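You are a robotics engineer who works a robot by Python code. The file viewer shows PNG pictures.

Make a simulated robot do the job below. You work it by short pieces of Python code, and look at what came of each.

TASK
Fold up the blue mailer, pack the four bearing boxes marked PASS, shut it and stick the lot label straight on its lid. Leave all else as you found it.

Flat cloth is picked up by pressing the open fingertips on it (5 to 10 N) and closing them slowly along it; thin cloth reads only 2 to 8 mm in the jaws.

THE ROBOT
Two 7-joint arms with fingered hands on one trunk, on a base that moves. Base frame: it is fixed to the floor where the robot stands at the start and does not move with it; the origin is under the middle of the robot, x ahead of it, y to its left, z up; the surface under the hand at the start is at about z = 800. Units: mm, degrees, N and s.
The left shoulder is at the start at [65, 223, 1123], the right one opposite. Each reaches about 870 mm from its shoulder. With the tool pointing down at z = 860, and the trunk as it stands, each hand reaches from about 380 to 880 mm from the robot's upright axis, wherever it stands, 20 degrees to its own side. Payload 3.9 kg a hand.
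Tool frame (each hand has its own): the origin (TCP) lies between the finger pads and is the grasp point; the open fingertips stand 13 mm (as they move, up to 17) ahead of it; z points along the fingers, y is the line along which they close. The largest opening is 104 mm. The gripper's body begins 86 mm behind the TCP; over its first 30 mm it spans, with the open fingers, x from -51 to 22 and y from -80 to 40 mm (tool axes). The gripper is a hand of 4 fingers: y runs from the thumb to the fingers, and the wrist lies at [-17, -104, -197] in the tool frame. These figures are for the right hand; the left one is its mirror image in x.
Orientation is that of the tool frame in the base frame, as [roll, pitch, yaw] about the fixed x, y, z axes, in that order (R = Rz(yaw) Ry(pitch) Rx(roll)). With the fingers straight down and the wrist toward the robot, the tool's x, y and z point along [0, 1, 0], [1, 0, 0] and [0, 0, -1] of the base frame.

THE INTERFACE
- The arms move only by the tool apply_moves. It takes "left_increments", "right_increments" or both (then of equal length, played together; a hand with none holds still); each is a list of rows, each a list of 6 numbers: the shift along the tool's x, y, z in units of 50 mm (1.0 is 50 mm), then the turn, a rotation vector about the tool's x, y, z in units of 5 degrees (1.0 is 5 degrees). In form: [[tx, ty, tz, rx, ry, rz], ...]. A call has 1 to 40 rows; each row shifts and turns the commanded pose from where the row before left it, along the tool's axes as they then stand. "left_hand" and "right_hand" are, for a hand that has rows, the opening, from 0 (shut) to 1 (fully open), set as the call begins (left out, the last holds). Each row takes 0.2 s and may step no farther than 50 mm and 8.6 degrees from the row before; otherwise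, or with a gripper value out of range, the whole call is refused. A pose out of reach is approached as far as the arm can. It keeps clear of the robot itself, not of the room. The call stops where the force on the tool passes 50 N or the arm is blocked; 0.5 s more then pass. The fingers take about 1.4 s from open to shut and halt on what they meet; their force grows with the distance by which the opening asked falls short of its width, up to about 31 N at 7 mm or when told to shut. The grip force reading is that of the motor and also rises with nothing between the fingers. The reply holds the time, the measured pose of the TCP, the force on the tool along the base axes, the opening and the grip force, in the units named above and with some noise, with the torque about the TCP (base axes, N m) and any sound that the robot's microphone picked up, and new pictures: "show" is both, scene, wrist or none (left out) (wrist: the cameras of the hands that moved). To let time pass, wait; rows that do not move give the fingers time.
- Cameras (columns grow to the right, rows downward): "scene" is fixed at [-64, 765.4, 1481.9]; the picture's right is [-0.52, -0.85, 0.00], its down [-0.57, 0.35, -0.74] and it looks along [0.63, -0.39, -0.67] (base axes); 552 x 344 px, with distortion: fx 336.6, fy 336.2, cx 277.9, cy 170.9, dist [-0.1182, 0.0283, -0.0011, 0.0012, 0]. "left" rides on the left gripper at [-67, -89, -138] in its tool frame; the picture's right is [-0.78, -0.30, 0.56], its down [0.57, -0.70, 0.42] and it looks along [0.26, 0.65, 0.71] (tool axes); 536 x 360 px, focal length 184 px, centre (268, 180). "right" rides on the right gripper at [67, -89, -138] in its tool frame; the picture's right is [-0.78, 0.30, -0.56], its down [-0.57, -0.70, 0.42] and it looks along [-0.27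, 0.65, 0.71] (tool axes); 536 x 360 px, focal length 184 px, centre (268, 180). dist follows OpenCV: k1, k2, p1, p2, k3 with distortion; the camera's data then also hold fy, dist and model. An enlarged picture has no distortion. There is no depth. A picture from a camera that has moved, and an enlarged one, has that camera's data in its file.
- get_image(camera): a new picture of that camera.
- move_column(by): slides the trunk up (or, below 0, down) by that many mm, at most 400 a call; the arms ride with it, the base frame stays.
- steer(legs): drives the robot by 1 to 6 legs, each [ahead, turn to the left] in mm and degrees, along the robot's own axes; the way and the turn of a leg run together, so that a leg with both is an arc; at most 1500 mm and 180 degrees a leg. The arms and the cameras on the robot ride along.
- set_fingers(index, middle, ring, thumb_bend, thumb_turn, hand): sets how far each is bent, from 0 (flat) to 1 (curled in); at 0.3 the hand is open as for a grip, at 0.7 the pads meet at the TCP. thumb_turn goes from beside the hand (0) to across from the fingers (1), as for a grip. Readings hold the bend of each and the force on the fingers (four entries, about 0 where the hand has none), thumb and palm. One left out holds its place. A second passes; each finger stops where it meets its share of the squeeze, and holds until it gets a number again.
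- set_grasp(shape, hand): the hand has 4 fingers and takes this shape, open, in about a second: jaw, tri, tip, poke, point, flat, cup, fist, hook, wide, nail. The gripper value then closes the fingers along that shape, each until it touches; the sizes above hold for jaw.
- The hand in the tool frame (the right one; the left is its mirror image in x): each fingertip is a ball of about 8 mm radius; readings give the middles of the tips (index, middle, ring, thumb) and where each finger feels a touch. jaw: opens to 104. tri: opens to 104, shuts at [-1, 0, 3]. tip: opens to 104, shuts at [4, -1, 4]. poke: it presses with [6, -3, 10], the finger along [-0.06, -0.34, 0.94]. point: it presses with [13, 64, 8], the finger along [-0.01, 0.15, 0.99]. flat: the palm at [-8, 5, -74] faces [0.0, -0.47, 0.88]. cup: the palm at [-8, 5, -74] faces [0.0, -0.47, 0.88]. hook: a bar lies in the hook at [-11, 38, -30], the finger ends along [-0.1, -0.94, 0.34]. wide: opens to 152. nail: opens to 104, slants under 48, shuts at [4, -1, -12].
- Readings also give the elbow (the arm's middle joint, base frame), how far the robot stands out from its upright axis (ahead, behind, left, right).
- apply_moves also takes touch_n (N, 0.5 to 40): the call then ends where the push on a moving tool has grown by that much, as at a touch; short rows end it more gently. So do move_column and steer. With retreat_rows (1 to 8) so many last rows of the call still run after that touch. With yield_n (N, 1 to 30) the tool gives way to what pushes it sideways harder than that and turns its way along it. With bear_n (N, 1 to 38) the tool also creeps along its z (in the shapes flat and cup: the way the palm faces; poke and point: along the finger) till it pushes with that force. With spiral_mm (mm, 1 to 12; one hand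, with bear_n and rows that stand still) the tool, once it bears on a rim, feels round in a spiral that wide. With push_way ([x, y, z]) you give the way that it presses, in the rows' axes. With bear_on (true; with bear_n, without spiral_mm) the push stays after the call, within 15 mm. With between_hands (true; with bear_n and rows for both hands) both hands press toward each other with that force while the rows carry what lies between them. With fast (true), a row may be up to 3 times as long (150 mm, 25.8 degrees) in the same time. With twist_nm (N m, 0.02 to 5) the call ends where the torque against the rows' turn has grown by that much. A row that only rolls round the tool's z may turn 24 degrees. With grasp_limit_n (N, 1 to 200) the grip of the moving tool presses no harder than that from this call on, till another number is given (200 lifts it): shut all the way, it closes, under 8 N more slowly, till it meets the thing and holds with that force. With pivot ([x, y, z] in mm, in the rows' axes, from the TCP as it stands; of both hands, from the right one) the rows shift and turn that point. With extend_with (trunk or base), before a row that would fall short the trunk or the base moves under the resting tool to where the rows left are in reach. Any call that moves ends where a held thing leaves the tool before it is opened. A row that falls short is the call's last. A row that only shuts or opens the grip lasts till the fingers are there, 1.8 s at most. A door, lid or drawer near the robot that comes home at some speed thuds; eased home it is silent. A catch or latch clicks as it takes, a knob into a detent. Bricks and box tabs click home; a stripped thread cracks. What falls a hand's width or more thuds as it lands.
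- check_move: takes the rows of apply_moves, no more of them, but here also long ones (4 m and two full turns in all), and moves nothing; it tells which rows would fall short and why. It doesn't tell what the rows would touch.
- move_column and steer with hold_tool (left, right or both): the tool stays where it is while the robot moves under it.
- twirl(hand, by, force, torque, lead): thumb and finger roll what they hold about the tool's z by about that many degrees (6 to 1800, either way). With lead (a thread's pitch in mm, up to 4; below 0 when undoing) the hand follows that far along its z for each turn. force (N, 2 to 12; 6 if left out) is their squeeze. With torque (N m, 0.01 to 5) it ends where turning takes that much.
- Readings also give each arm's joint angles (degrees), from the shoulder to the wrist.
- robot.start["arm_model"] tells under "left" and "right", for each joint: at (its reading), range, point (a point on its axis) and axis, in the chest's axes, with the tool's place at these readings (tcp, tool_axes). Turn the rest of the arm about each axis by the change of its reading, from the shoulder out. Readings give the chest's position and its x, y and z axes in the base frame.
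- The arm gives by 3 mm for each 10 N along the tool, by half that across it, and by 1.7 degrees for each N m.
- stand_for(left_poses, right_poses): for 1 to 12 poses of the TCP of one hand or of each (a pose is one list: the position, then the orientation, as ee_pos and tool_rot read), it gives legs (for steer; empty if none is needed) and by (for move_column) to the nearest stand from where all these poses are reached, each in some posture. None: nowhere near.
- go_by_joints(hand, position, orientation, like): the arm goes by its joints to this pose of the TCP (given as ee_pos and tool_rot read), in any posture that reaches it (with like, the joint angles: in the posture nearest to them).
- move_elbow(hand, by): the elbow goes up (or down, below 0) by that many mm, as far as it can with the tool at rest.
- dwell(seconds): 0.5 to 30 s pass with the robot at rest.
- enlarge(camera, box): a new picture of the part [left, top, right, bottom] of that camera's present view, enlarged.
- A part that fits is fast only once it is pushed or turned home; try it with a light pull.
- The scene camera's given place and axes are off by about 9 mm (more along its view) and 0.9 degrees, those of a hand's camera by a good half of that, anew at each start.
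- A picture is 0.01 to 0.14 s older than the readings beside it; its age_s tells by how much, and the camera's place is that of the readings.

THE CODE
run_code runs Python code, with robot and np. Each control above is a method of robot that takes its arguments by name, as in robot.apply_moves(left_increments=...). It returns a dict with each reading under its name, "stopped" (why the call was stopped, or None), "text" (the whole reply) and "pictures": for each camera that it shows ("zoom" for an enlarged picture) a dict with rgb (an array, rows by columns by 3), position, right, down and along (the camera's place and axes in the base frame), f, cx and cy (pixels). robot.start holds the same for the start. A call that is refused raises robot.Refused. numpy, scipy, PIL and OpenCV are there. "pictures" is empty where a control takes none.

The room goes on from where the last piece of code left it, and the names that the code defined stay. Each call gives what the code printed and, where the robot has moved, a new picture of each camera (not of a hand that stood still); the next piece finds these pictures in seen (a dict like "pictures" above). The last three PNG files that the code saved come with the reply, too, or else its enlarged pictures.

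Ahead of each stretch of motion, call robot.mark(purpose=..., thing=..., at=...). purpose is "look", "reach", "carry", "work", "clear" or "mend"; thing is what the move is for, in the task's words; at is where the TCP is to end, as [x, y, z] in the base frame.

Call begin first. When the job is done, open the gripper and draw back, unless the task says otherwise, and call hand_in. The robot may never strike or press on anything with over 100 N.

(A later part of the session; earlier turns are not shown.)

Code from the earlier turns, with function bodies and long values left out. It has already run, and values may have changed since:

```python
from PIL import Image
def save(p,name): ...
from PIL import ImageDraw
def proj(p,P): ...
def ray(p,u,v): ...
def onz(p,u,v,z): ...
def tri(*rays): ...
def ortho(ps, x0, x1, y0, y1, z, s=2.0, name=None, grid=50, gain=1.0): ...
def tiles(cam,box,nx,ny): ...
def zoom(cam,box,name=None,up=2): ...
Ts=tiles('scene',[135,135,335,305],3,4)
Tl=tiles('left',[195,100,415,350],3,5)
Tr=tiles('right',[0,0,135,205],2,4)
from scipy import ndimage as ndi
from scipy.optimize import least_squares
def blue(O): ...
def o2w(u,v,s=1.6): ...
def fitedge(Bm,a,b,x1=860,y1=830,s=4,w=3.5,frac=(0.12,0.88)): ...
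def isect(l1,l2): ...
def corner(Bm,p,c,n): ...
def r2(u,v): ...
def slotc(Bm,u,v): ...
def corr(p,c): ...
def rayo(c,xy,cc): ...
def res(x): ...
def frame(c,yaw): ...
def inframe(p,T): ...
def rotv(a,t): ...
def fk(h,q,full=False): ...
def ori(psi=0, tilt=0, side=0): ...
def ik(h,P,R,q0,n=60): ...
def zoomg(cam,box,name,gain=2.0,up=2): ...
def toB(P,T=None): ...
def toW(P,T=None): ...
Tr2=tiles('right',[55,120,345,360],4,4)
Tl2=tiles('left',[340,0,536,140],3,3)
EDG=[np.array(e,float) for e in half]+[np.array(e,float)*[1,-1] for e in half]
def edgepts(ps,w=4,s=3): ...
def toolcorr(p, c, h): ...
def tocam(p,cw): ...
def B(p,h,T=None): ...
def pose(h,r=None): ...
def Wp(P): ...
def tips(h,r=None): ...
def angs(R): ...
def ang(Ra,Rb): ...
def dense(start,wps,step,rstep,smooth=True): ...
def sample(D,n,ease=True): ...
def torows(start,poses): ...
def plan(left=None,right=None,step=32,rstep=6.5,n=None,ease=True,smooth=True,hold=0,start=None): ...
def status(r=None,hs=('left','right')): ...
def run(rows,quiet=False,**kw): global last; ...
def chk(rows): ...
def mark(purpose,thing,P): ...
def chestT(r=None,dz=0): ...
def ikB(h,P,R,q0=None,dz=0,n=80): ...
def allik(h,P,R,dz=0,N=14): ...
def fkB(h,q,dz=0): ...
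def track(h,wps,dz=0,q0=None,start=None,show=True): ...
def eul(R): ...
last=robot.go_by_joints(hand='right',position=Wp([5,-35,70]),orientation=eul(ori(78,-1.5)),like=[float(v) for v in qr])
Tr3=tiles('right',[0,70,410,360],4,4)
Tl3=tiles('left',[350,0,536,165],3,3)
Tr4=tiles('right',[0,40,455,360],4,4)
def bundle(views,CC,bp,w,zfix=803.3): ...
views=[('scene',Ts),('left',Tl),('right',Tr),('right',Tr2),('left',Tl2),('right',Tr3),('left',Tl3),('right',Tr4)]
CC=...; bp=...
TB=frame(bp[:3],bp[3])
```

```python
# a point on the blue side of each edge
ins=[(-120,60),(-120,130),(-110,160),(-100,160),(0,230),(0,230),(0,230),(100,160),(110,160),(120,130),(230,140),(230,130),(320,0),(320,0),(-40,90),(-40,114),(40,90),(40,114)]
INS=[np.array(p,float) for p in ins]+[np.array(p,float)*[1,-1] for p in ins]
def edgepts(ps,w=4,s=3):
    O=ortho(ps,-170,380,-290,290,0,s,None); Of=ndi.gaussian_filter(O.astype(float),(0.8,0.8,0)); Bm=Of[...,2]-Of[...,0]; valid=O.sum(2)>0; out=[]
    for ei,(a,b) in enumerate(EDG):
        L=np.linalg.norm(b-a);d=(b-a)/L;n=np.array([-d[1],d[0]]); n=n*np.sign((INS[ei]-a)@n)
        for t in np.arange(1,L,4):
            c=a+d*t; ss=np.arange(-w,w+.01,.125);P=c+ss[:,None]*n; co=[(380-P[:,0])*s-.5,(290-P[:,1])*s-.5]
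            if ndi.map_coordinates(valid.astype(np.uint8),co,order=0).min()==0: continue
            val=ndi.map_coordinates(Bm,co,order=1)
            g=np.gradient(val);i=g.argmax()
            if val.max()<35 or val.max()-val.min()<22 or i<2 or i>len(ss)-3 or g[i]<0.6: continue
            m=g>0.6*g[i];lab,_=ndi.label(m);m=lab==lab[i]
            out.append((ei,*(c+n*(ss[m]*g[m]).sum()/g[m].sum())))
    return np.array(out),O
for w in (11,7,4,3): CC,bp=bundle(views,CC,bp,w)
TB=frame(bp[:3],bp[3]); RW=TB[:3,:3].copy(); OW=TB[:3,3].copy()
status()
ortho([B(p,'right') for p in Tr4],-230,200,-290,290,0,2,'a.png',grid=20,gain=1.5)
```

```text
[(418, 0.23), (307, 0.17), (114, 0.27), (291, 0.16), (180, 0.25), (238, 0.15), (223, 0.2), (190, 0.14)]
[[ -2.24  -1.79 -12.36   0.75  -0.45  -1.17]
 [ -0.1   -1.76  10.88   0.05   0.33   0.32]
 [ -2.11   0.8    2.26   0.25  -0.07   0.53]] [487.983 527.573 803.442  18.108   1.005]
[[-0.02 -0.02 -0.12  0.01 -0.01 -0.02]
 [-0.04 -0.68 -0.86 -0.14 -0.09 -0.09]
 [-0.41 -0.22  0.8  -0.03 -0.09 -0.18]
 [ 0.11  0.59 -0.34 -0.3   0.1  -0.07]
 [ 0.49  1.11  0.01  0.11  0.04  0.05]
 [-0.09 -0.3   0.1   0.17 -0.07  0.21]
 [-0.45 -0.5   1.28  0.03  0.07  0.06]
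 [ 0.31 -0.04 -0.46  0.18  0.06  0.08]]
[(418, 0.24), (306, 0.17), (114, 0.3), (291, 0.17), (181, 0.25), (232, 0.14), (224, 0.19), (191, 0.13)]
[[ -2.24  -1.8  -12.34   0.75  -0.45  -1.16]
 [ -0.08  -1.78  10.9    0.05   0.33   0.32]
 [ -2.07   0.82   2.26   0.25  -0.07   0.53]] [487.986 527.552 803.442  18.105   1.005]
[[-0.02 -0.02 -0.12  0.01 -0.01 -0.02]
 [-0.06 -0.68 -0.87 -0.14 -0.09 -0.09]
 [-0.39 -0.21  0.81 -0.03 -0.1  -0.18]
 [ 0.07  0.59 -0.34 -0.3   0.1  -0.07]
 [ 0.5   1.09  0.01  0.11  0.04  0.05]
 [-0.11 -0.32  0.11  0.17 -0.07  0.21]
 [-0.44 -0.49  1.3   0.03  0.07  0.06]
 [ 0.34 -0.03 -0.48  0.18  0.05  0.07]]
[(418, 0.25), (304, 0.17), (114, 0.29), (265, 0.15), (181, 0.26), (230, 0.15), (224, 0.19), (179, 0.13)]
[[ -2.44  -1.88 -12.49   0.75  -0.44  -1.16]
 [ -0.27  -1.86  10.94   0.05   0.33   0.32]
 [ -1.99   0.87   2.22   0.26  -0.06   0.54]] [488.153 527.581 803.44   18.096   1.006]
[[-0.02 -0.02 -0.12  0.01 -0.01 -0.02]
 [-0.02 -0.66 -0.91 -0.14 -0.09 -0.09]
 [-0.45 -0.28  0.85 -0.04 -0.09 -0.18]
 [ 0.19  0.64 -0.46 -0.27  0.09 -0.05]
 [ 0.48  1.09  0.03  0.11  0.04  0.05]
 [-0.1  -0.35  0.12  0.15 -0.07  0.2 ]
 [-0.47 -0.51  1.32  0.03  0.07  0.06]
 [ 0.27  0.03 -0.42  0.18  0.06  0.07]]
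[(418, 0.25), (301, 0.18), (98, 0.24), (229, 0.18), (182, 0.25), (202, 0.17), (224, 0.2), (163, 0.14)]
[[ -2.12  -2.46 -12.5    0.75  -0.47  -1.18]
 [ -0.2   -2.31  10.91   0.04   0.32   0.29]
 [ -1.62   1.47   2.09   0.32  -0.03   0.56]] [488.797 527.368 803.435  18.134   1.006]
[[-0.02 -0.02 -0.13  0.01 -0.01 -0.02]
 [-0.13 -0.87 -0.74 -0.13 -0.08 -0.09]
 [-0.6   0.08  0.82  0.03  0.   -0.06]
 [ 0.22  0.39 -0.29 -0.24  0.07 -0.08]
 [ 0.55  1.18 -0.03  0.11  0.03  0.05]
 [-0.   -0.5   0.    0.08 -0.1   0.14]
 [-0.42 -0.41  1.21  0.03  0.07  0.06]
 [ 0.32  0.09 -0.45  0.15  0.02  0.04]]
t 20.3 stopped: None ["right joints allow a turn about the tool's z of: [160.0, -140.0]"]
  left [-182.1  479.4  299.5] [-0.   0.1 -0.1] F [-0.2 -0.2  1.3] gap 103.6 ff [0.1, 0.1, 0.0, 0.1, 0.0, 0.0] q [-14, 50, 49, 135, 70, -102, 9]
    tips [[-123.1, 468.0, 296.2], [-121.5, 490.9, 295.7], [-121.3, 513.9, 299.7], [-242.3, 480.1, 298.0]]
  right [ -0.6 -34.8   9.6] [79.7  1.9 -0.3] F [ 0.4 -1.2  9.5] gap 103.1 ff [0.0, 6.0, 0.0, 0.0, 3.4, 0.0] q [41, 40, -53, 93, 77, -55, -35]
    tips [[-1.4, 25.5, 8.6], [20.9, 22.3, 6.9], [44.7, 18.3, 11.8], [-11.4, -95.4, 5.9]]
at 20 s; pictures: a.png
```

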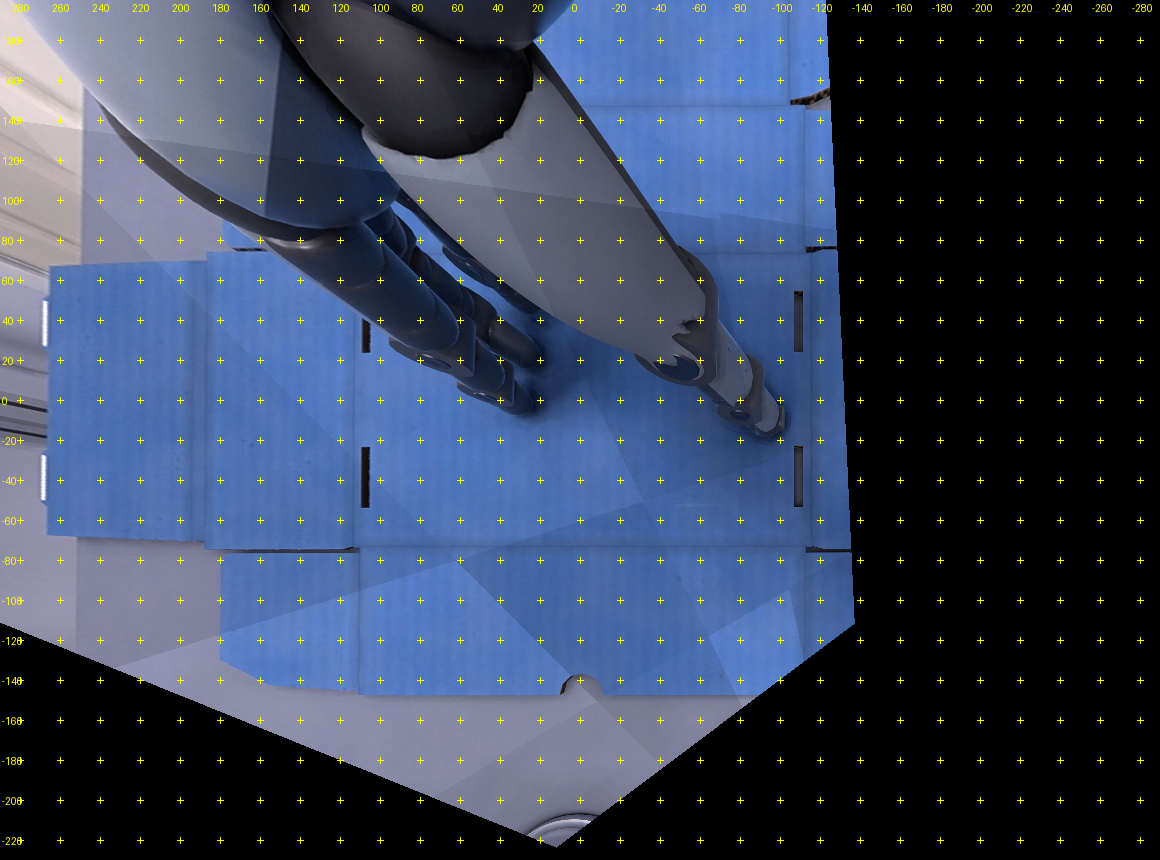

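```python
def circ(p,C,r,n=40):
    d=C-np.asarray(p['position']);d/=np.linalg.norm(d);a=np.cross(d,[0,0,1.]);a/=np.linalg.norm(a);b=np.cross(d,a)
    t=np.linspace(0,2*np.pi,n);return proj(p,C+r*(np.cos(t)[:,None]*a+np.sin(t)[:,None]*b))
def show(p,name,lines=(),balls=(),up=2,gam=1.5,pts=()):
    a=(np.asarray(p['rgb']).astype(float)/255)**(1/gam); im=Image.fromarray((a*255).astype(np.uint8)); im=im.resize((int(im.width*up),int(im.height*up)),Image.LANCZOS); dr=ImageDraw.Draw(im)
    for L in lines:
        L=np.asarray(L,float); L=np.concatenate([np.linspace(L[i],L[i+1],6) for i in range(len(L)-1)]); uv=proj(p,L)*up
        if np.isfinite(uv).all(): dr.line([tuple(q) for q in uv],fill=(255,255,0))
    for C,r in balls:
        uv=circ(p,np.asarray(C,float),r)*up
        if np.isfinite(uv).all(): dr.line([tuple(q) for q in uv],fill=(255,80,80))
    im.save(name)
pl=zoom('left',[195,140,315,325]); show(B(pl,'left'),'a.png',balls=[(t,8) for t in tips('left')],gam=2,up=2.5)
pr=zoom('right',[221,140,341,325]); show(B(pr,'right'),'b.png',balls=[(t,8) for t in tips('right')],gam=2,up=2.5)
psn=zoom('scene',[220,165,290,225]); show(B(psn,'scene'),'c.png',balls=[(t,8) for t in tips('right')],gam=2)
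```

```text
at 20 s; pictures: a.png, b.png, c.png
```

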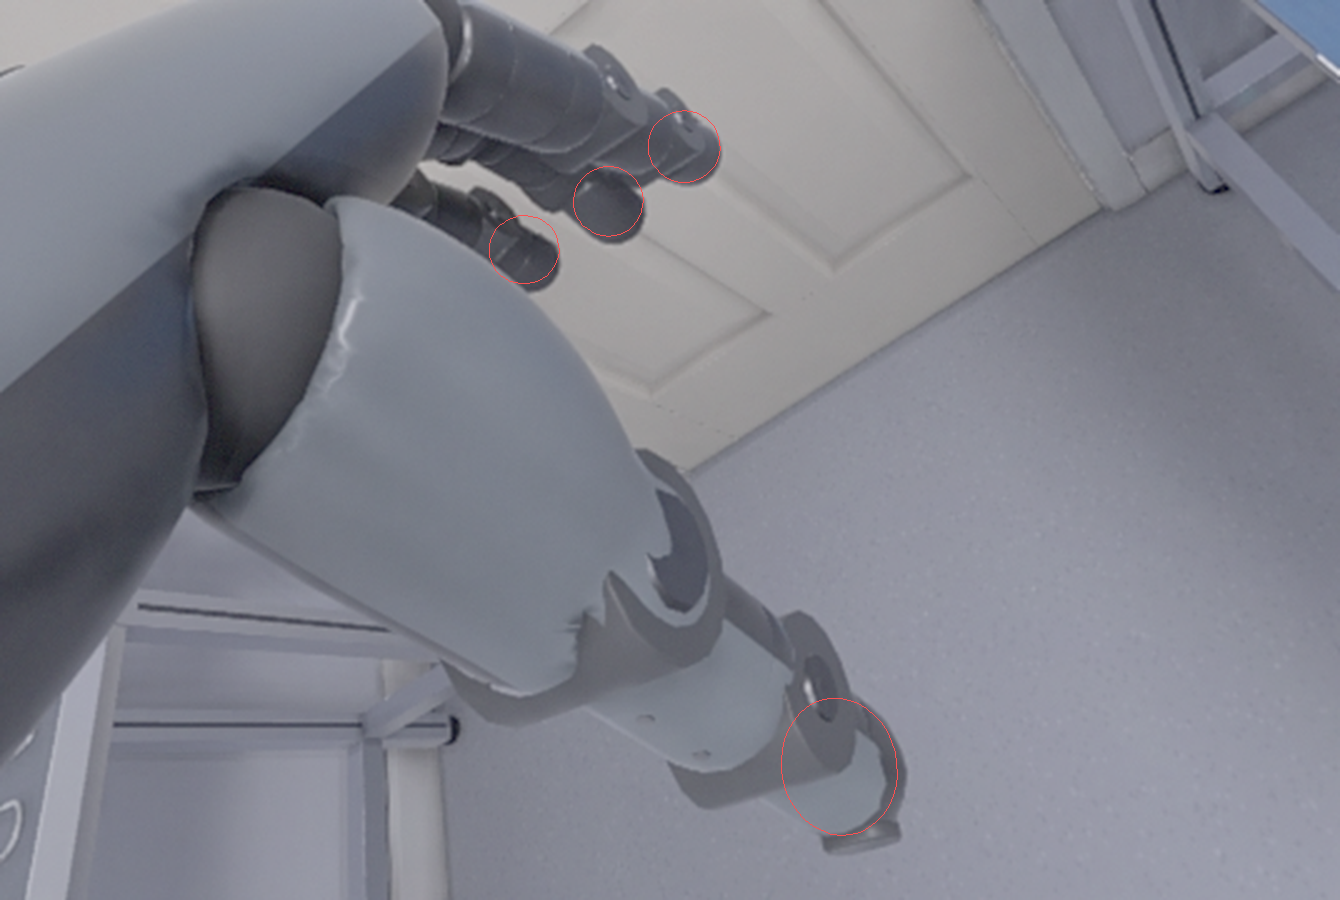

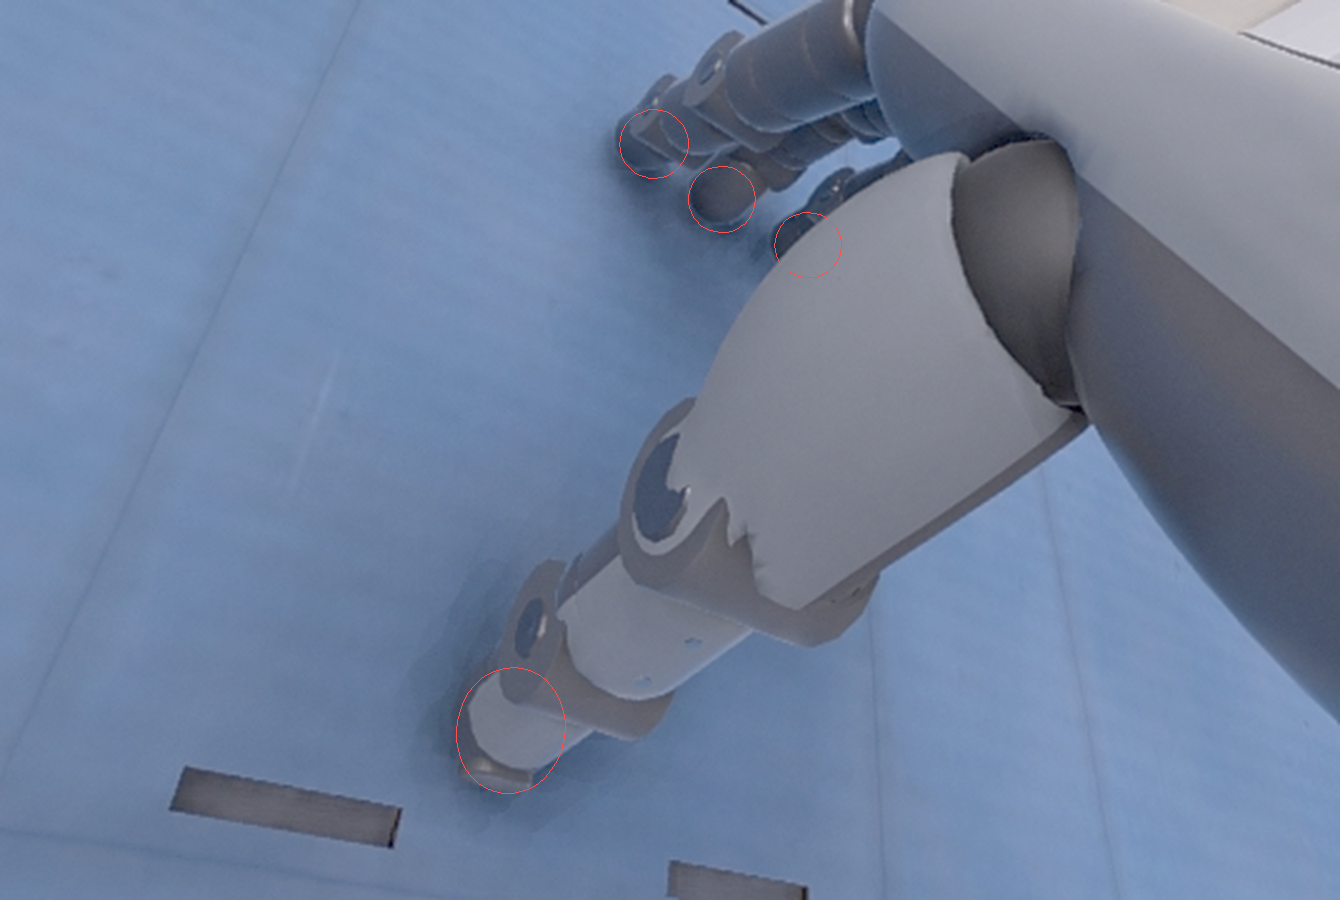

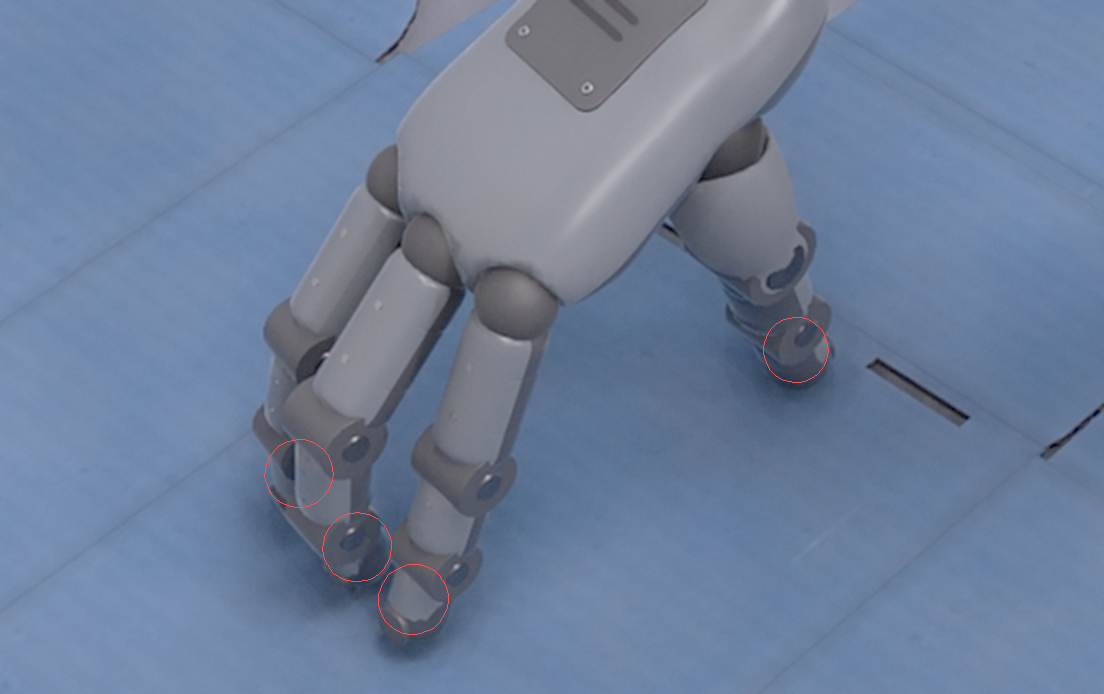

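```python
def tcp_for(tipP,R,tl): return np.asarray(tipP,float)-R@np.asarray(tl,float)
R=ori(-12,12); P=tcp_for([-162,78,32],R,[0,-30,-8])
rows=plan(left=[([-115,330,160],ori(-18,5)),([-125,140,85],ori(-18,10)),(P,R)]); chk(rows)
mark('reach','front wall of the blue mailer',P)
last=robot.set_grasp(shape='nail',hand='left')
run(rows,left_hand=0.42); print(last['left_fingertips'],last['left_bend'])
def look(cam,C,half,name,balls=True,lines=(),gam=1.6,up=2):
    p0=robot.get_image(camera=cam)['pictures'][cam]; q=B(p0,cam); uv=proj(q,C)[0]; dist=(np.asarray(C)-q['position'])@q['along']; r=half*q['f']/dist
    p=B(zoom(cam,[uv[0]-1.5*r,uv[1]-r,uv[0]+1.5*r,uv[1]+r]),cam)
    if name: show(p,name,balls=[(t,8) for h in('left','right') for t in tips(h)] if balls else (),lines=lines,gam=gam,up=up)
    return p
pa=look('right',tips('left')[3]+[25,0,15],45,'a.png'); pb=look('scene',tips('left')[3]+[25,0,15],55,'b.png'); pc=look('left',tips('left')[3]+[25,0,0],40,'c.png')
```

```text
every row is in reach
left fingertips at the last pose, as now bent (base frame): [[401.0, 550.0, 841.0], [400.0, 573.0, 840.0], [396.0, 597.0, 844.0], [284.0, 549.0, 818.0]]
t 25.9 stopped: None ["left joints allow a turn about the tool's z of: [320.0, -30.0]"]
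  left [-132.9   73.9   28. ] [-11.9  11.8  -0.1] F [-0.5  0.7  0.9] gap 43.7 ff [0.0, 0.1, 0.0, 0.1, 0.1, 0.1] q [-18, 17, -42, 126, -23, -59, 32]
    tips [[-109.3, 58.8, 45.5], [-142.6, 87.8, 72.4], [-144.8, 106.6, 79.7], [-164.1, 79.6, 34.6]]
[[-9.9, 29.2, -11.8], [11.6, -3.0, -46.0], [29.5, -7.4, -54.4], [-0.9, -29.7, -13.0]] [0.63, 0.93, 0.95, 0.42, 1.0]
at 29 s; pictures: scene, right, left, a.png, b.png, c.png
```

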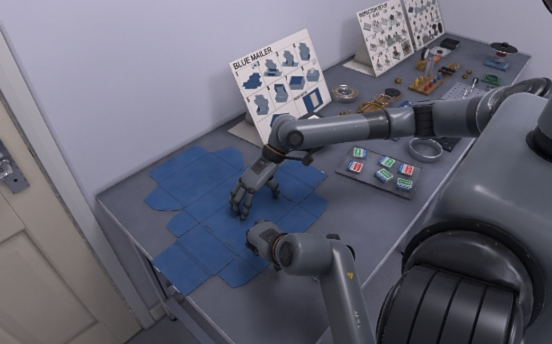

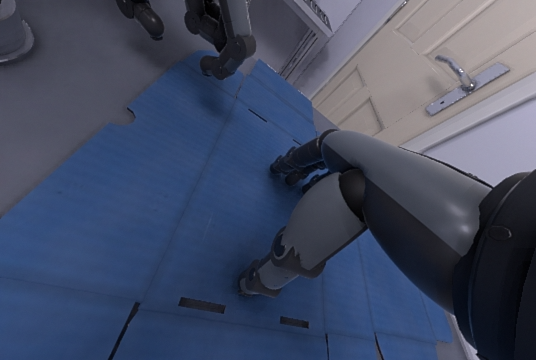

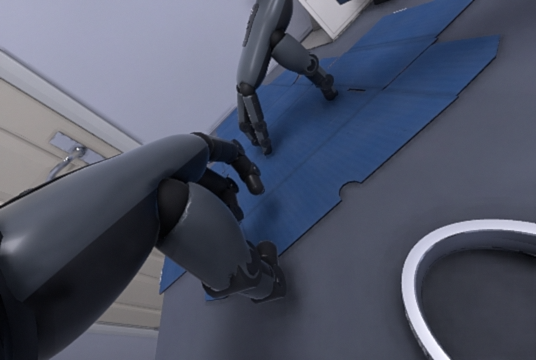

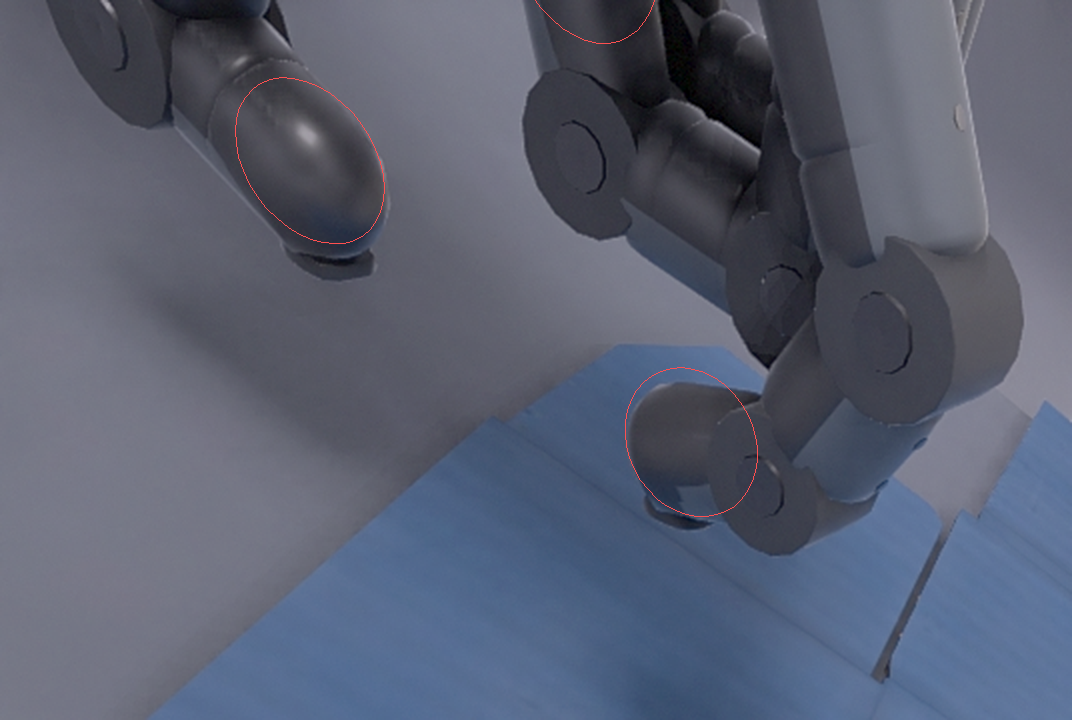

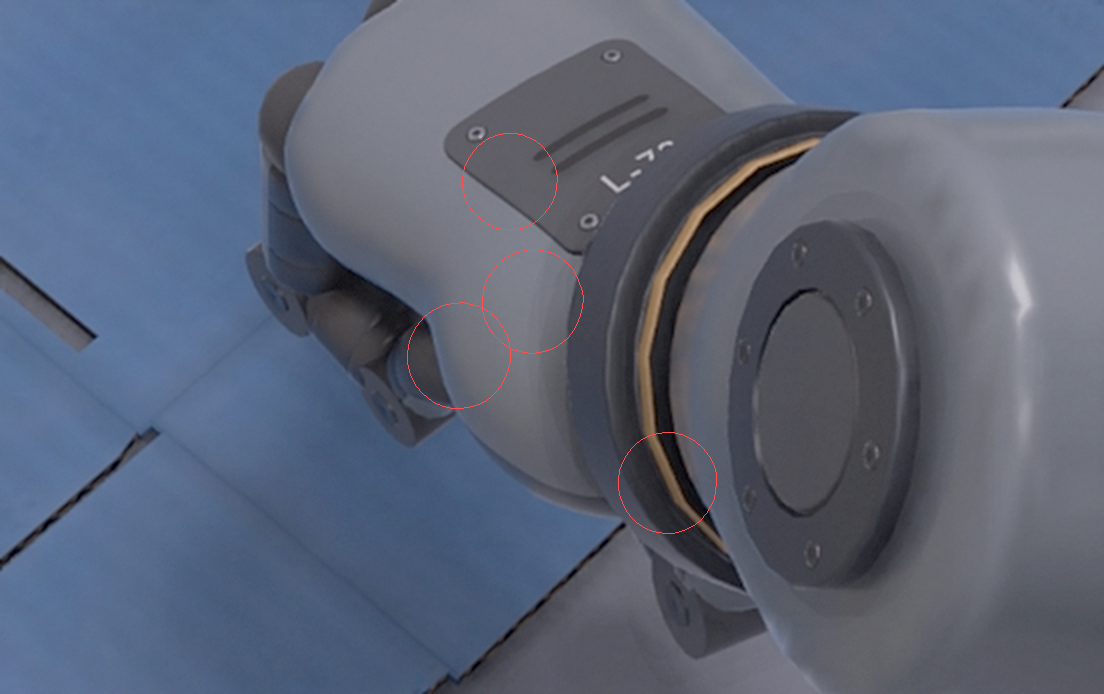

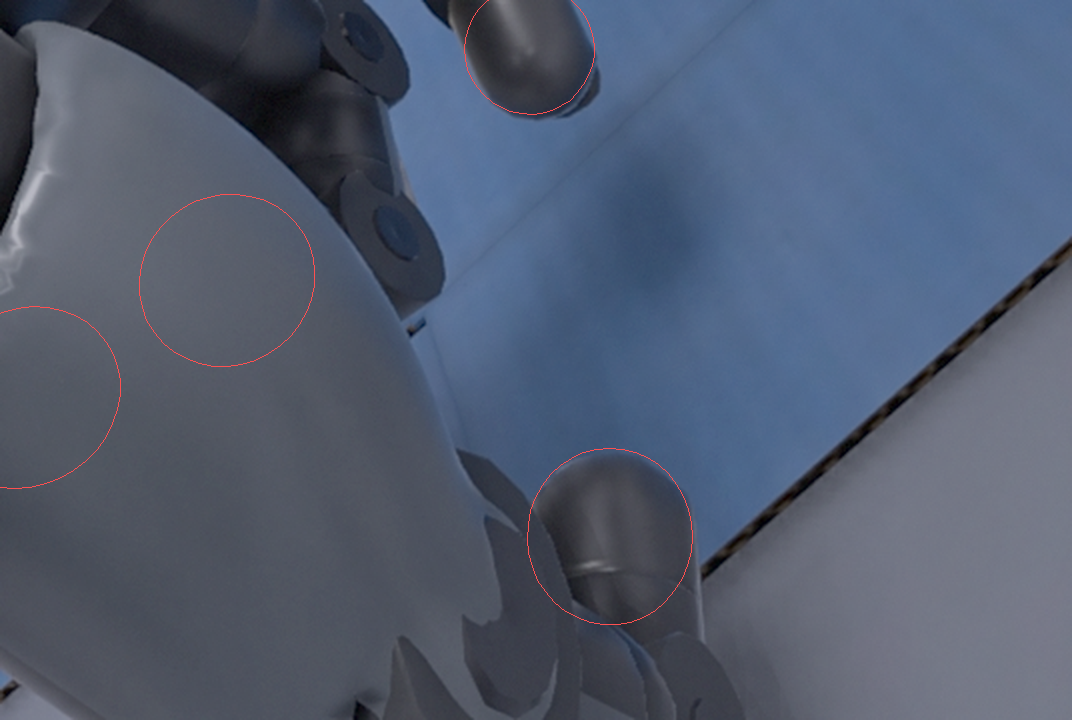

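```python
status(); print(last['right_bend'],last['right_fingertips'],last.get('right_touch'),last.get('right_still pressing with'))
def planeT(o,ex,ey):
    ex=np.asarray(ex,float);ey=np.asarray(ey,float);T=np.eye(4);T[:3,0]=ex;T[:3,1]=ey;T[:3,2]=np.cross(ex,ey);T[:3,3]=o;return T
th=tips('left')[3]; hd=np.array([np.cos(np.radians(-12)),np.sin(np.radians(-12)),0])
pa=look('right',th+[0,0,0],22,None)
ortho(inframe(pa,planeT(th,[0,0,1],-hd)),-25,25,-25,35,0,16,'a.png',grid=5,gain=2)
pl=look('left',th,22,'b.png')
```

```text
t 25.9 stopped: None ["left joints allow a turn about the tool's z of: [320.0, -30.0]"]
  left [-132.9   73.9   28. ] [-11.9  11.8  -0.1] F [-0.5  0.7  0.9] gap 43.7 ff [0.0, 0.1, 0.0, 0.1, 0.1, 0.1] q [-18, 17, -42, 126, -23, -59, 32]
    tips [[-109.3, 58.8, 45.5], [-142.6, 87.8, 72.4], [-144.8, 106.6, 79.7], [-164.1, 79.6, 34.6]]
  right [ -1.3 -36.2   9.8] [79.9  1.7 -0.2] F [-1.4 -3.9 11.2] gap 95.4 ff [0.1, 4.1, 0.0, 0.1, 6.9, 0.0] q [41, 40, -53, 93, 77, -55, -35]
    tips [[-2.4, 24.0, 8.6], [19.8, 21.9, 7.8], [43.7, 17.0, 11.7], [-12.1, -93.0, 7.0]]
[0.3, 0.3, 0.3, 0.37, 0.98] [[11.6, 59.1, 2.9], [-10.6, 60.9, 3.8], [-35.0, 60.4, 0.0], [0.6, -57.8, 1.0]] [None, [-10.9, 63.8, 12.2], None, [2.7, -62.6, 7.8]] 10
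at 32 s; pictures: a.png, b.png
```

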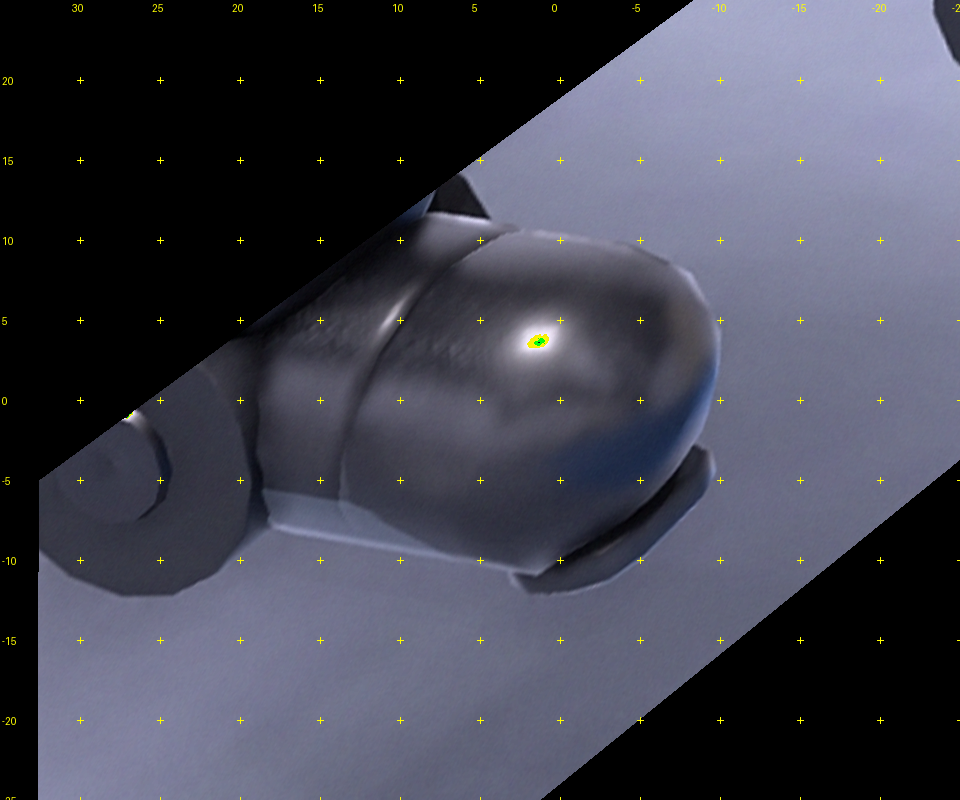

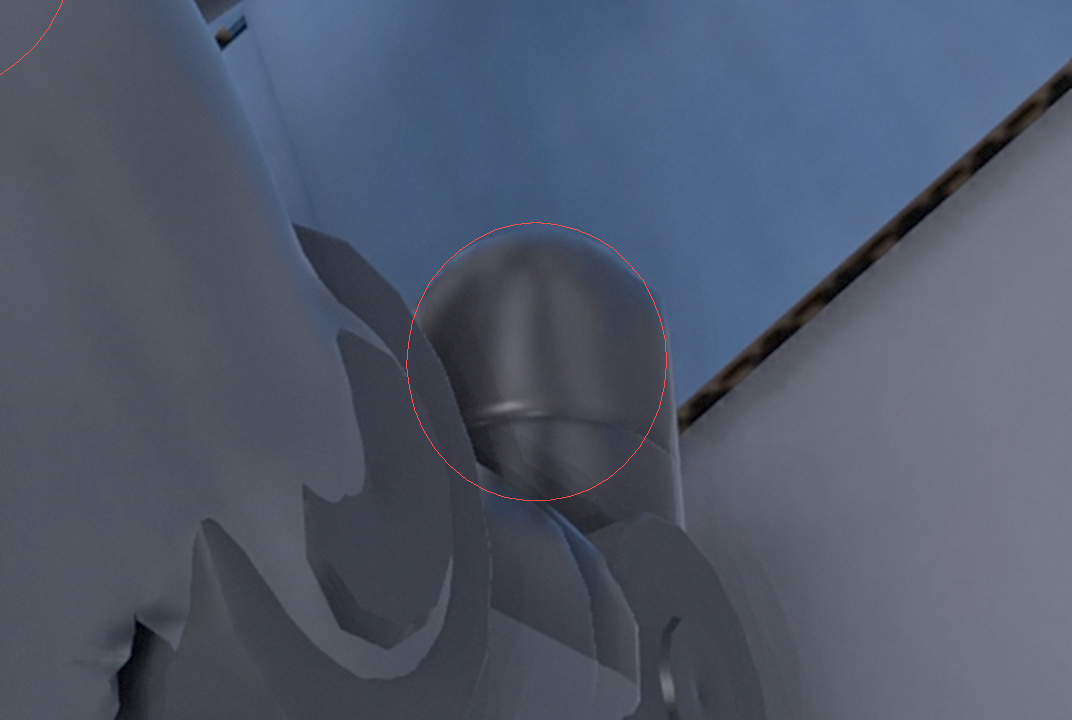

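```python
TH=np.array(last['left_fingertips'][3]); R=ori(-5,-1)
P1=tcp_for([-162,78,16],R,TH); P2=tcp_for([-162,78,2],R,TH)
chk(plan(left=[(P1,R),(P2,R)]))
mark('reach','front wall of the blue mailer',P2)
last=robot.set_fingers(hand='left',index=0.93); print(last['left_fingertips'],last['left_bend'])
run(plan(left=[(P1,R)],step=12,rstep=5),quiet=True)
run(plan(left=[(P2,R)],step=2,ease=False),touch_n=1.5); print(last.get('left_touch'))
status(hs=['right'])
pa=look('right',tips('left')[3]+[10,0,0],30,'a.png'); pc=look('left',tips('left')[3]+[10,0,0],30,'b.png')
```

```text
every row is in reach
left fingertips at the last pose, as now bent (base frame): [[372.0, 555.0, 804.0], [337.0, 568.0, 838.0], [329.0, 586.0, 846.0], [313.0, 550.0, 806.0]]
[[-6.7, -7.9, -36.3], [11.6, -3.0, -46.0], [29.5, -7.4, -54.4], [-0.9, -29.7, -13.0]] [0.89, 0.93, 0.95, 0.42, 1.0]
t 39.7 stopped: stopped in row 8 (left hand): the force on the tool changed by as much as was asked; the commanded pose now lies on the row's line, as far along as the tool got ["left joints allow a turn about the tool's z of: [260.0, -40.0]", "stopped in row 8 (left hand): the force on the tool changed by as much as was asked; the commanded pose now lies on the row's line, as far along as the tool got"]
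  left [-132.2   77.5   -7.7] [-4.9 -0.8  0.2] F [-0.6 -0.3  0.3] gap 20.6 ff [0.0, 0.0, 0.0, 0.0, 0.1, 0.0] q [-11, 13, -41, 119, -18, -73, 36]
    tips [[-146.1, 71.7, 36.0], [-133.6, 89.1, 38.3], [-136.3, 107.3, 46.9], [-161.8, 78.6, 6.0]]
None
t 39.7 stopped: stopped in row 8 (left hand): the force on the tool changed by as much as was asked; the commanded pose now lies on the row's line, as far along as the tool got ["left joints allow a turn about the tool's z of: [260.0, -40.0]", "stopped in row 8 (left hand): the force on the tool changed by as much as was asked; the commanded pose now lies on the row's line, as far along as the tool got"]
  right [ -0.2 -34.4  10.4] [79.8  1.7 -0.3] F [ 0.4 -2.1 10.7] gap 94.1 ff [0.0, 5.3, 0.0, 0.0, 5.3, 0.0] q [41, 40, -53, 93, 77, -55, -35]
    tips [[-1.1, 25.9, 9.2], [21.0, 22.9, 8.0], [44.9, 18.8, 12.3], [-10.8, -90.3, 7.8]]
at 42 s; pictures: scene, left, a.png, b.png
```

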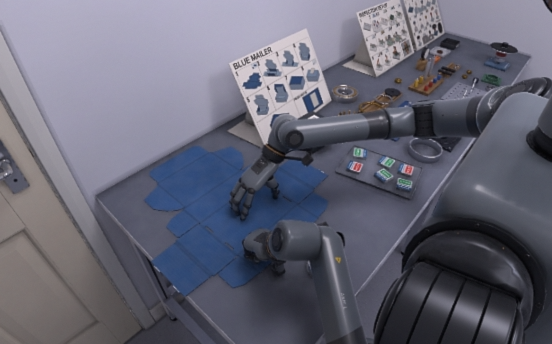

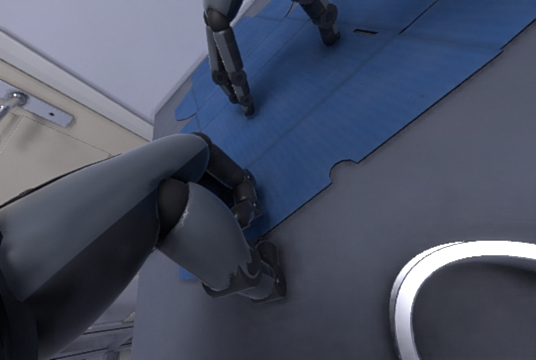

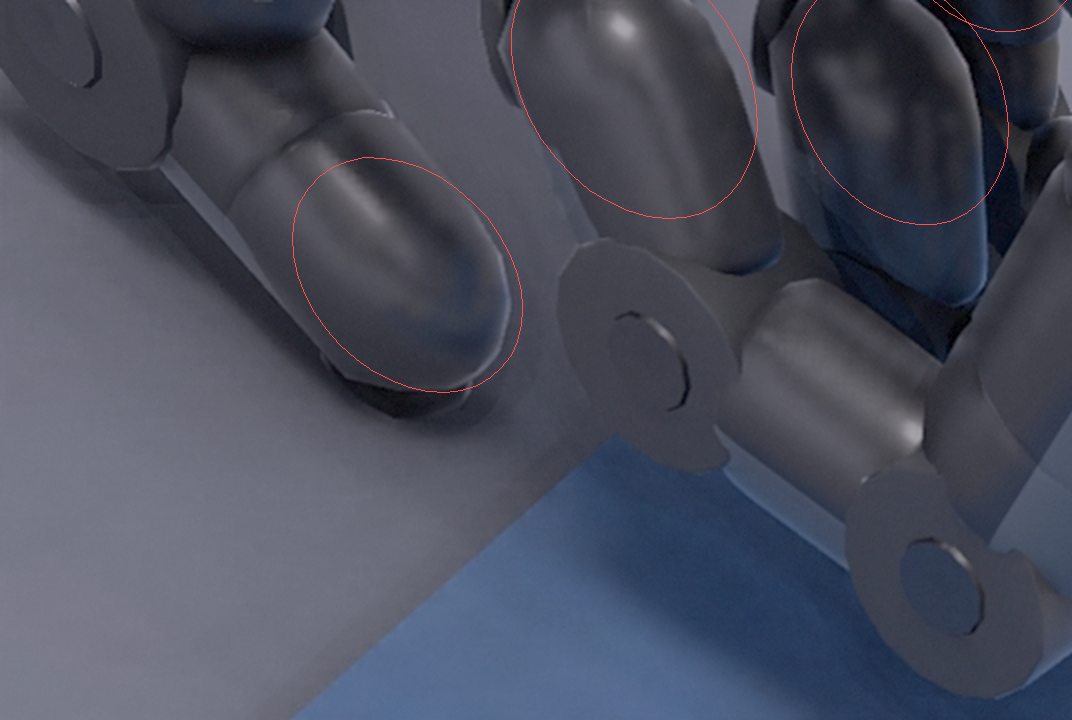

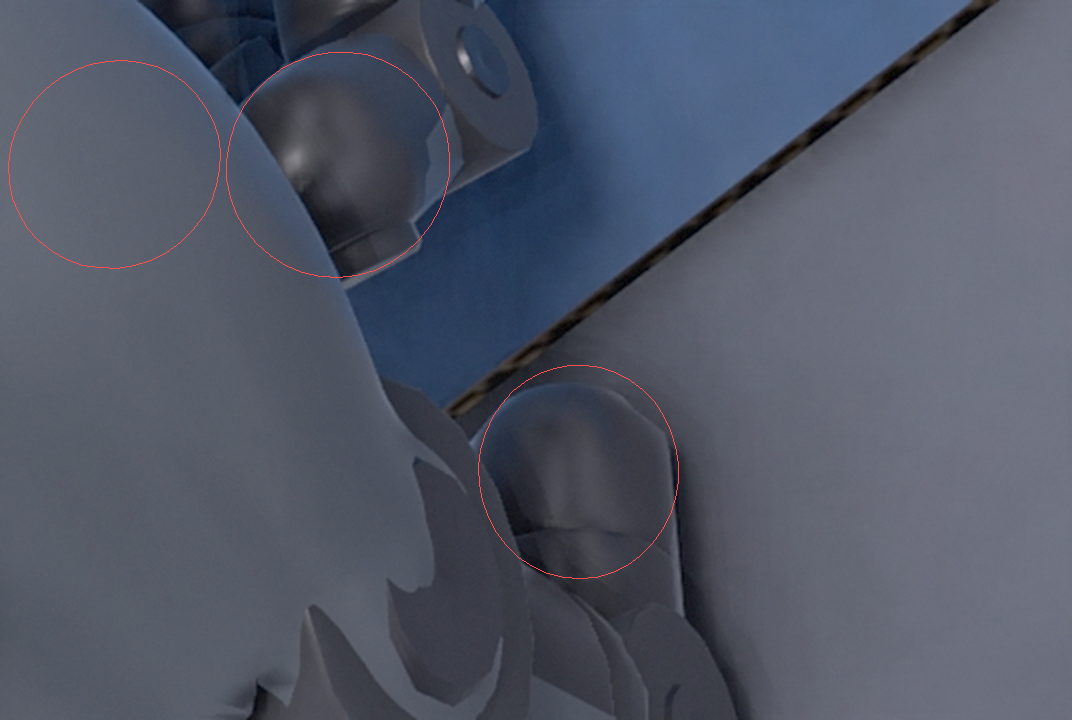

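```python
def shift(h,d,n,hold=0):
    P,R=pose(h); r=[float(v) for v in np.r_[R.T@np.asarray(d,float)/n/50,0,0,0]]
    return {h+'_increments':[r]*n+[[0.]*6]*hold}
P,R=pose('left'); mark('work','front wall of the blue mailer',P+[12.5,0,0])
rows=shift('left',[12.5,0,0],7,hold=2); rows['left_increments']=[[0.]*6]*2+rows['left_increments']
run(rows,bear_n=2.5); print(last.get('left_touch'),last.get('left_mean force'),last['left_fingertips'])
pa=look('right',tips('left')[3]+[10,0,0],25,'a.png'); pc=look('left',tips('left')[3]+[10,0,0],25,'b.png')
```

```text
t 44.7 stopped: None ["left joints allow a turn about the tool's z of: [260.0, -40.0]"]
  left [-121.4   77.1   -6.7] [-4.9 -1.   0.1] F [-2.7 -0.2  2.8] gap 21.4 ff [0.0, 0.0, 0.0, 0.0, 5.3, 0.0] q [-9, 13, -40, 118, -16, -73, 36]
    tips [[-135.1, 71.2, 37.1], [-122.6, 88.7, 39.3], [-125.3, 106.9, 47.8], [-153.5, 78.8, 6.6]]
[None, None, None, [-0.9, -26.1, -5.0]] [-3.94, -1.59, 2.95] [[-6.9, -13.9, -43.6], [11.6, -3.0, -46.0], [29.5, -7.4, -54.4], [-1.0, -32.3, -12.8]]
at 47 s; pictures: scene, left, a.png, b.png
```

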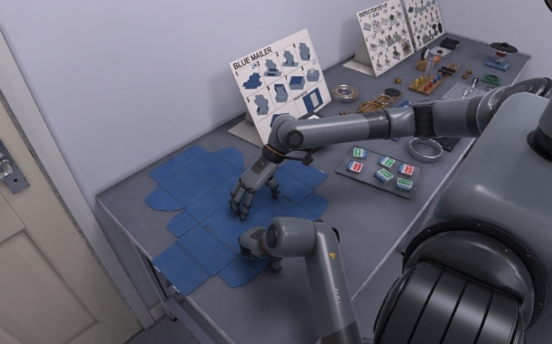

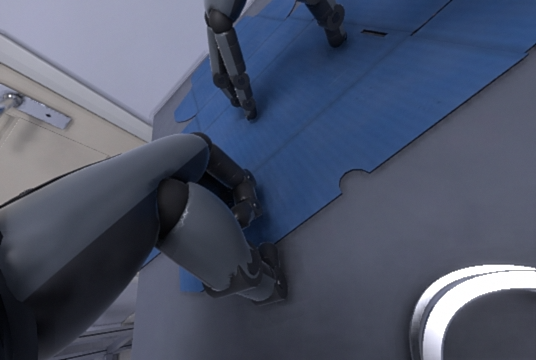

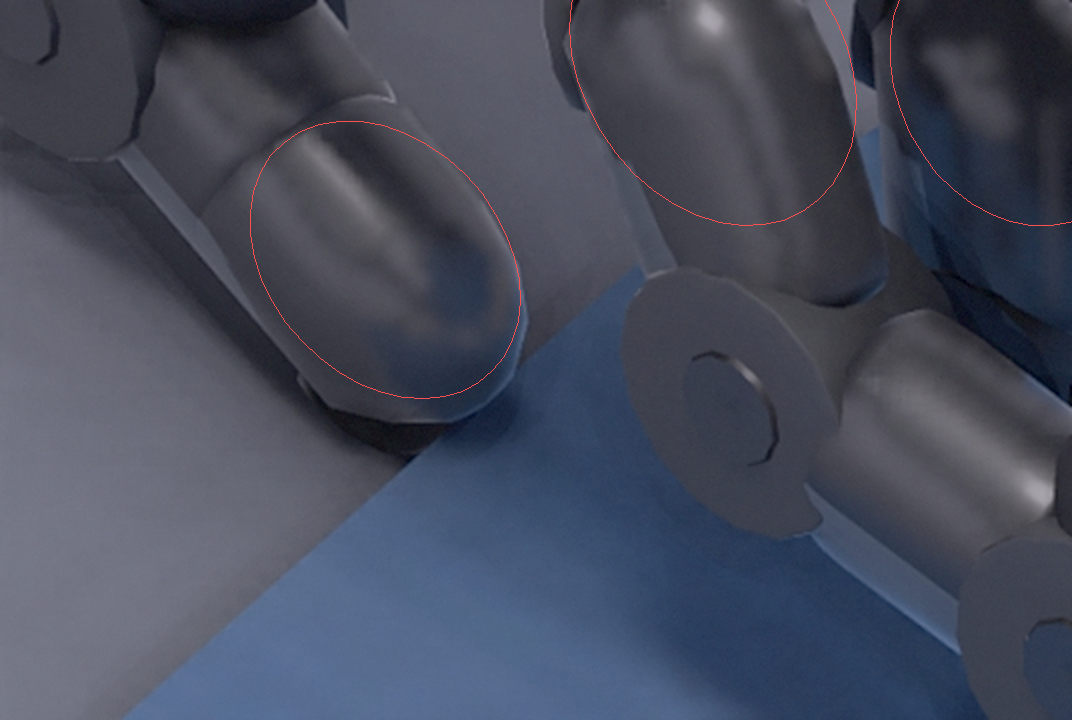

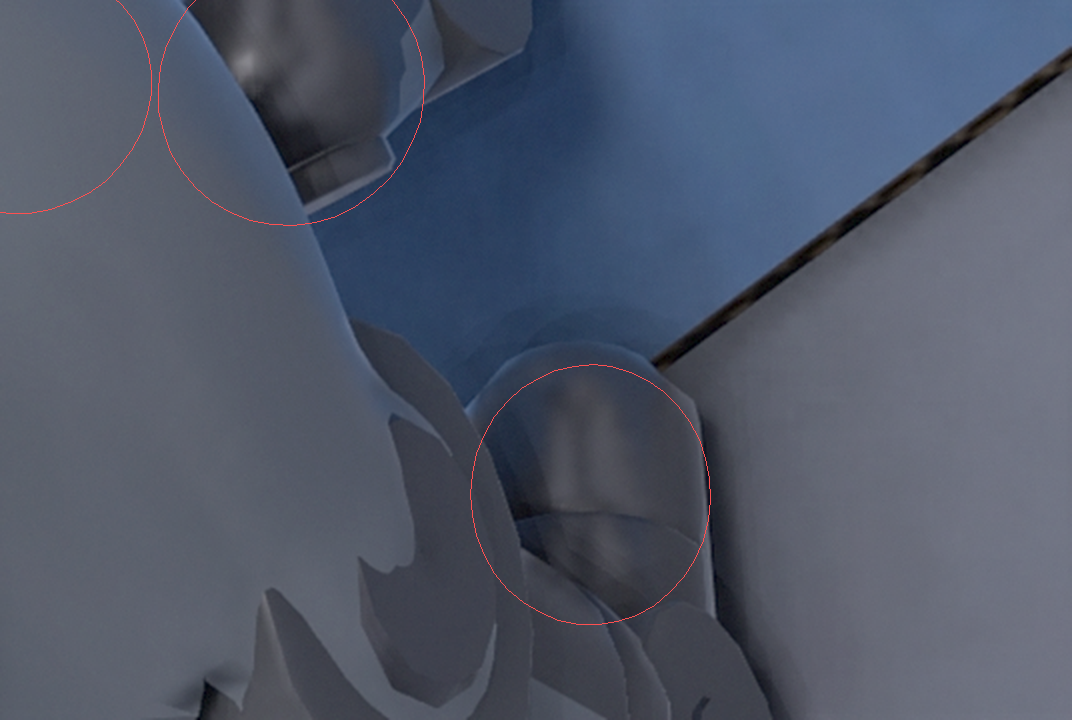

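```python
P0,R=pose('left'); P0=P0+[0,0,0]
def arcF(th,r=74): return np.array([r*(1-np.cos(np.radians(th))),0,r*np.sin(np.radians(th))])
w=[(P0+arcF(t)+[0.5,0,0],R) for t in (4,8,12,16)]
mark('work','front wall of the blue mailer',w[-1][0])
run(plan(left=w,step=4,hold=2)); print(last.get('left_touch'),last.get('left_mean force'),last['left_fingertips'])
pa=look('right',tips('left')[3]+[10,0,0],35,'a.png'); pc=look('left',tips('left')[3]+[10,0,0],35,'b.png')
```

```text
t 48.9 stopped: None ["left joints allow a turn about the tool's z of: [260.0, -40.0]"]
  left [-116.4   76.6   12.2] [-4.9 -0.9  0.1] F [-0.2  1.   0.1] gap 20.9 ff [0.0, 0.0, 0.1, 0.1, 0.0, 0.0] q [-8, 12, -40, 120, -16, -76, 35]
    tips [[-130.2, 70.8, 56.0], [-117.7, 88.3, 58.2], [-120.4, 106.4, 66.7], [-146.7, 78.5, 25.5]]
None [0.19, -0.04, 0.22] [[-6.9, -13.9, -43.6], [11.6, -3.0, -46.0], [29.5, -7.4, -54.4], [-0.7, -30.5, -12.9]]
at 51 s; pictures: scene, left, a.png, b.png
```

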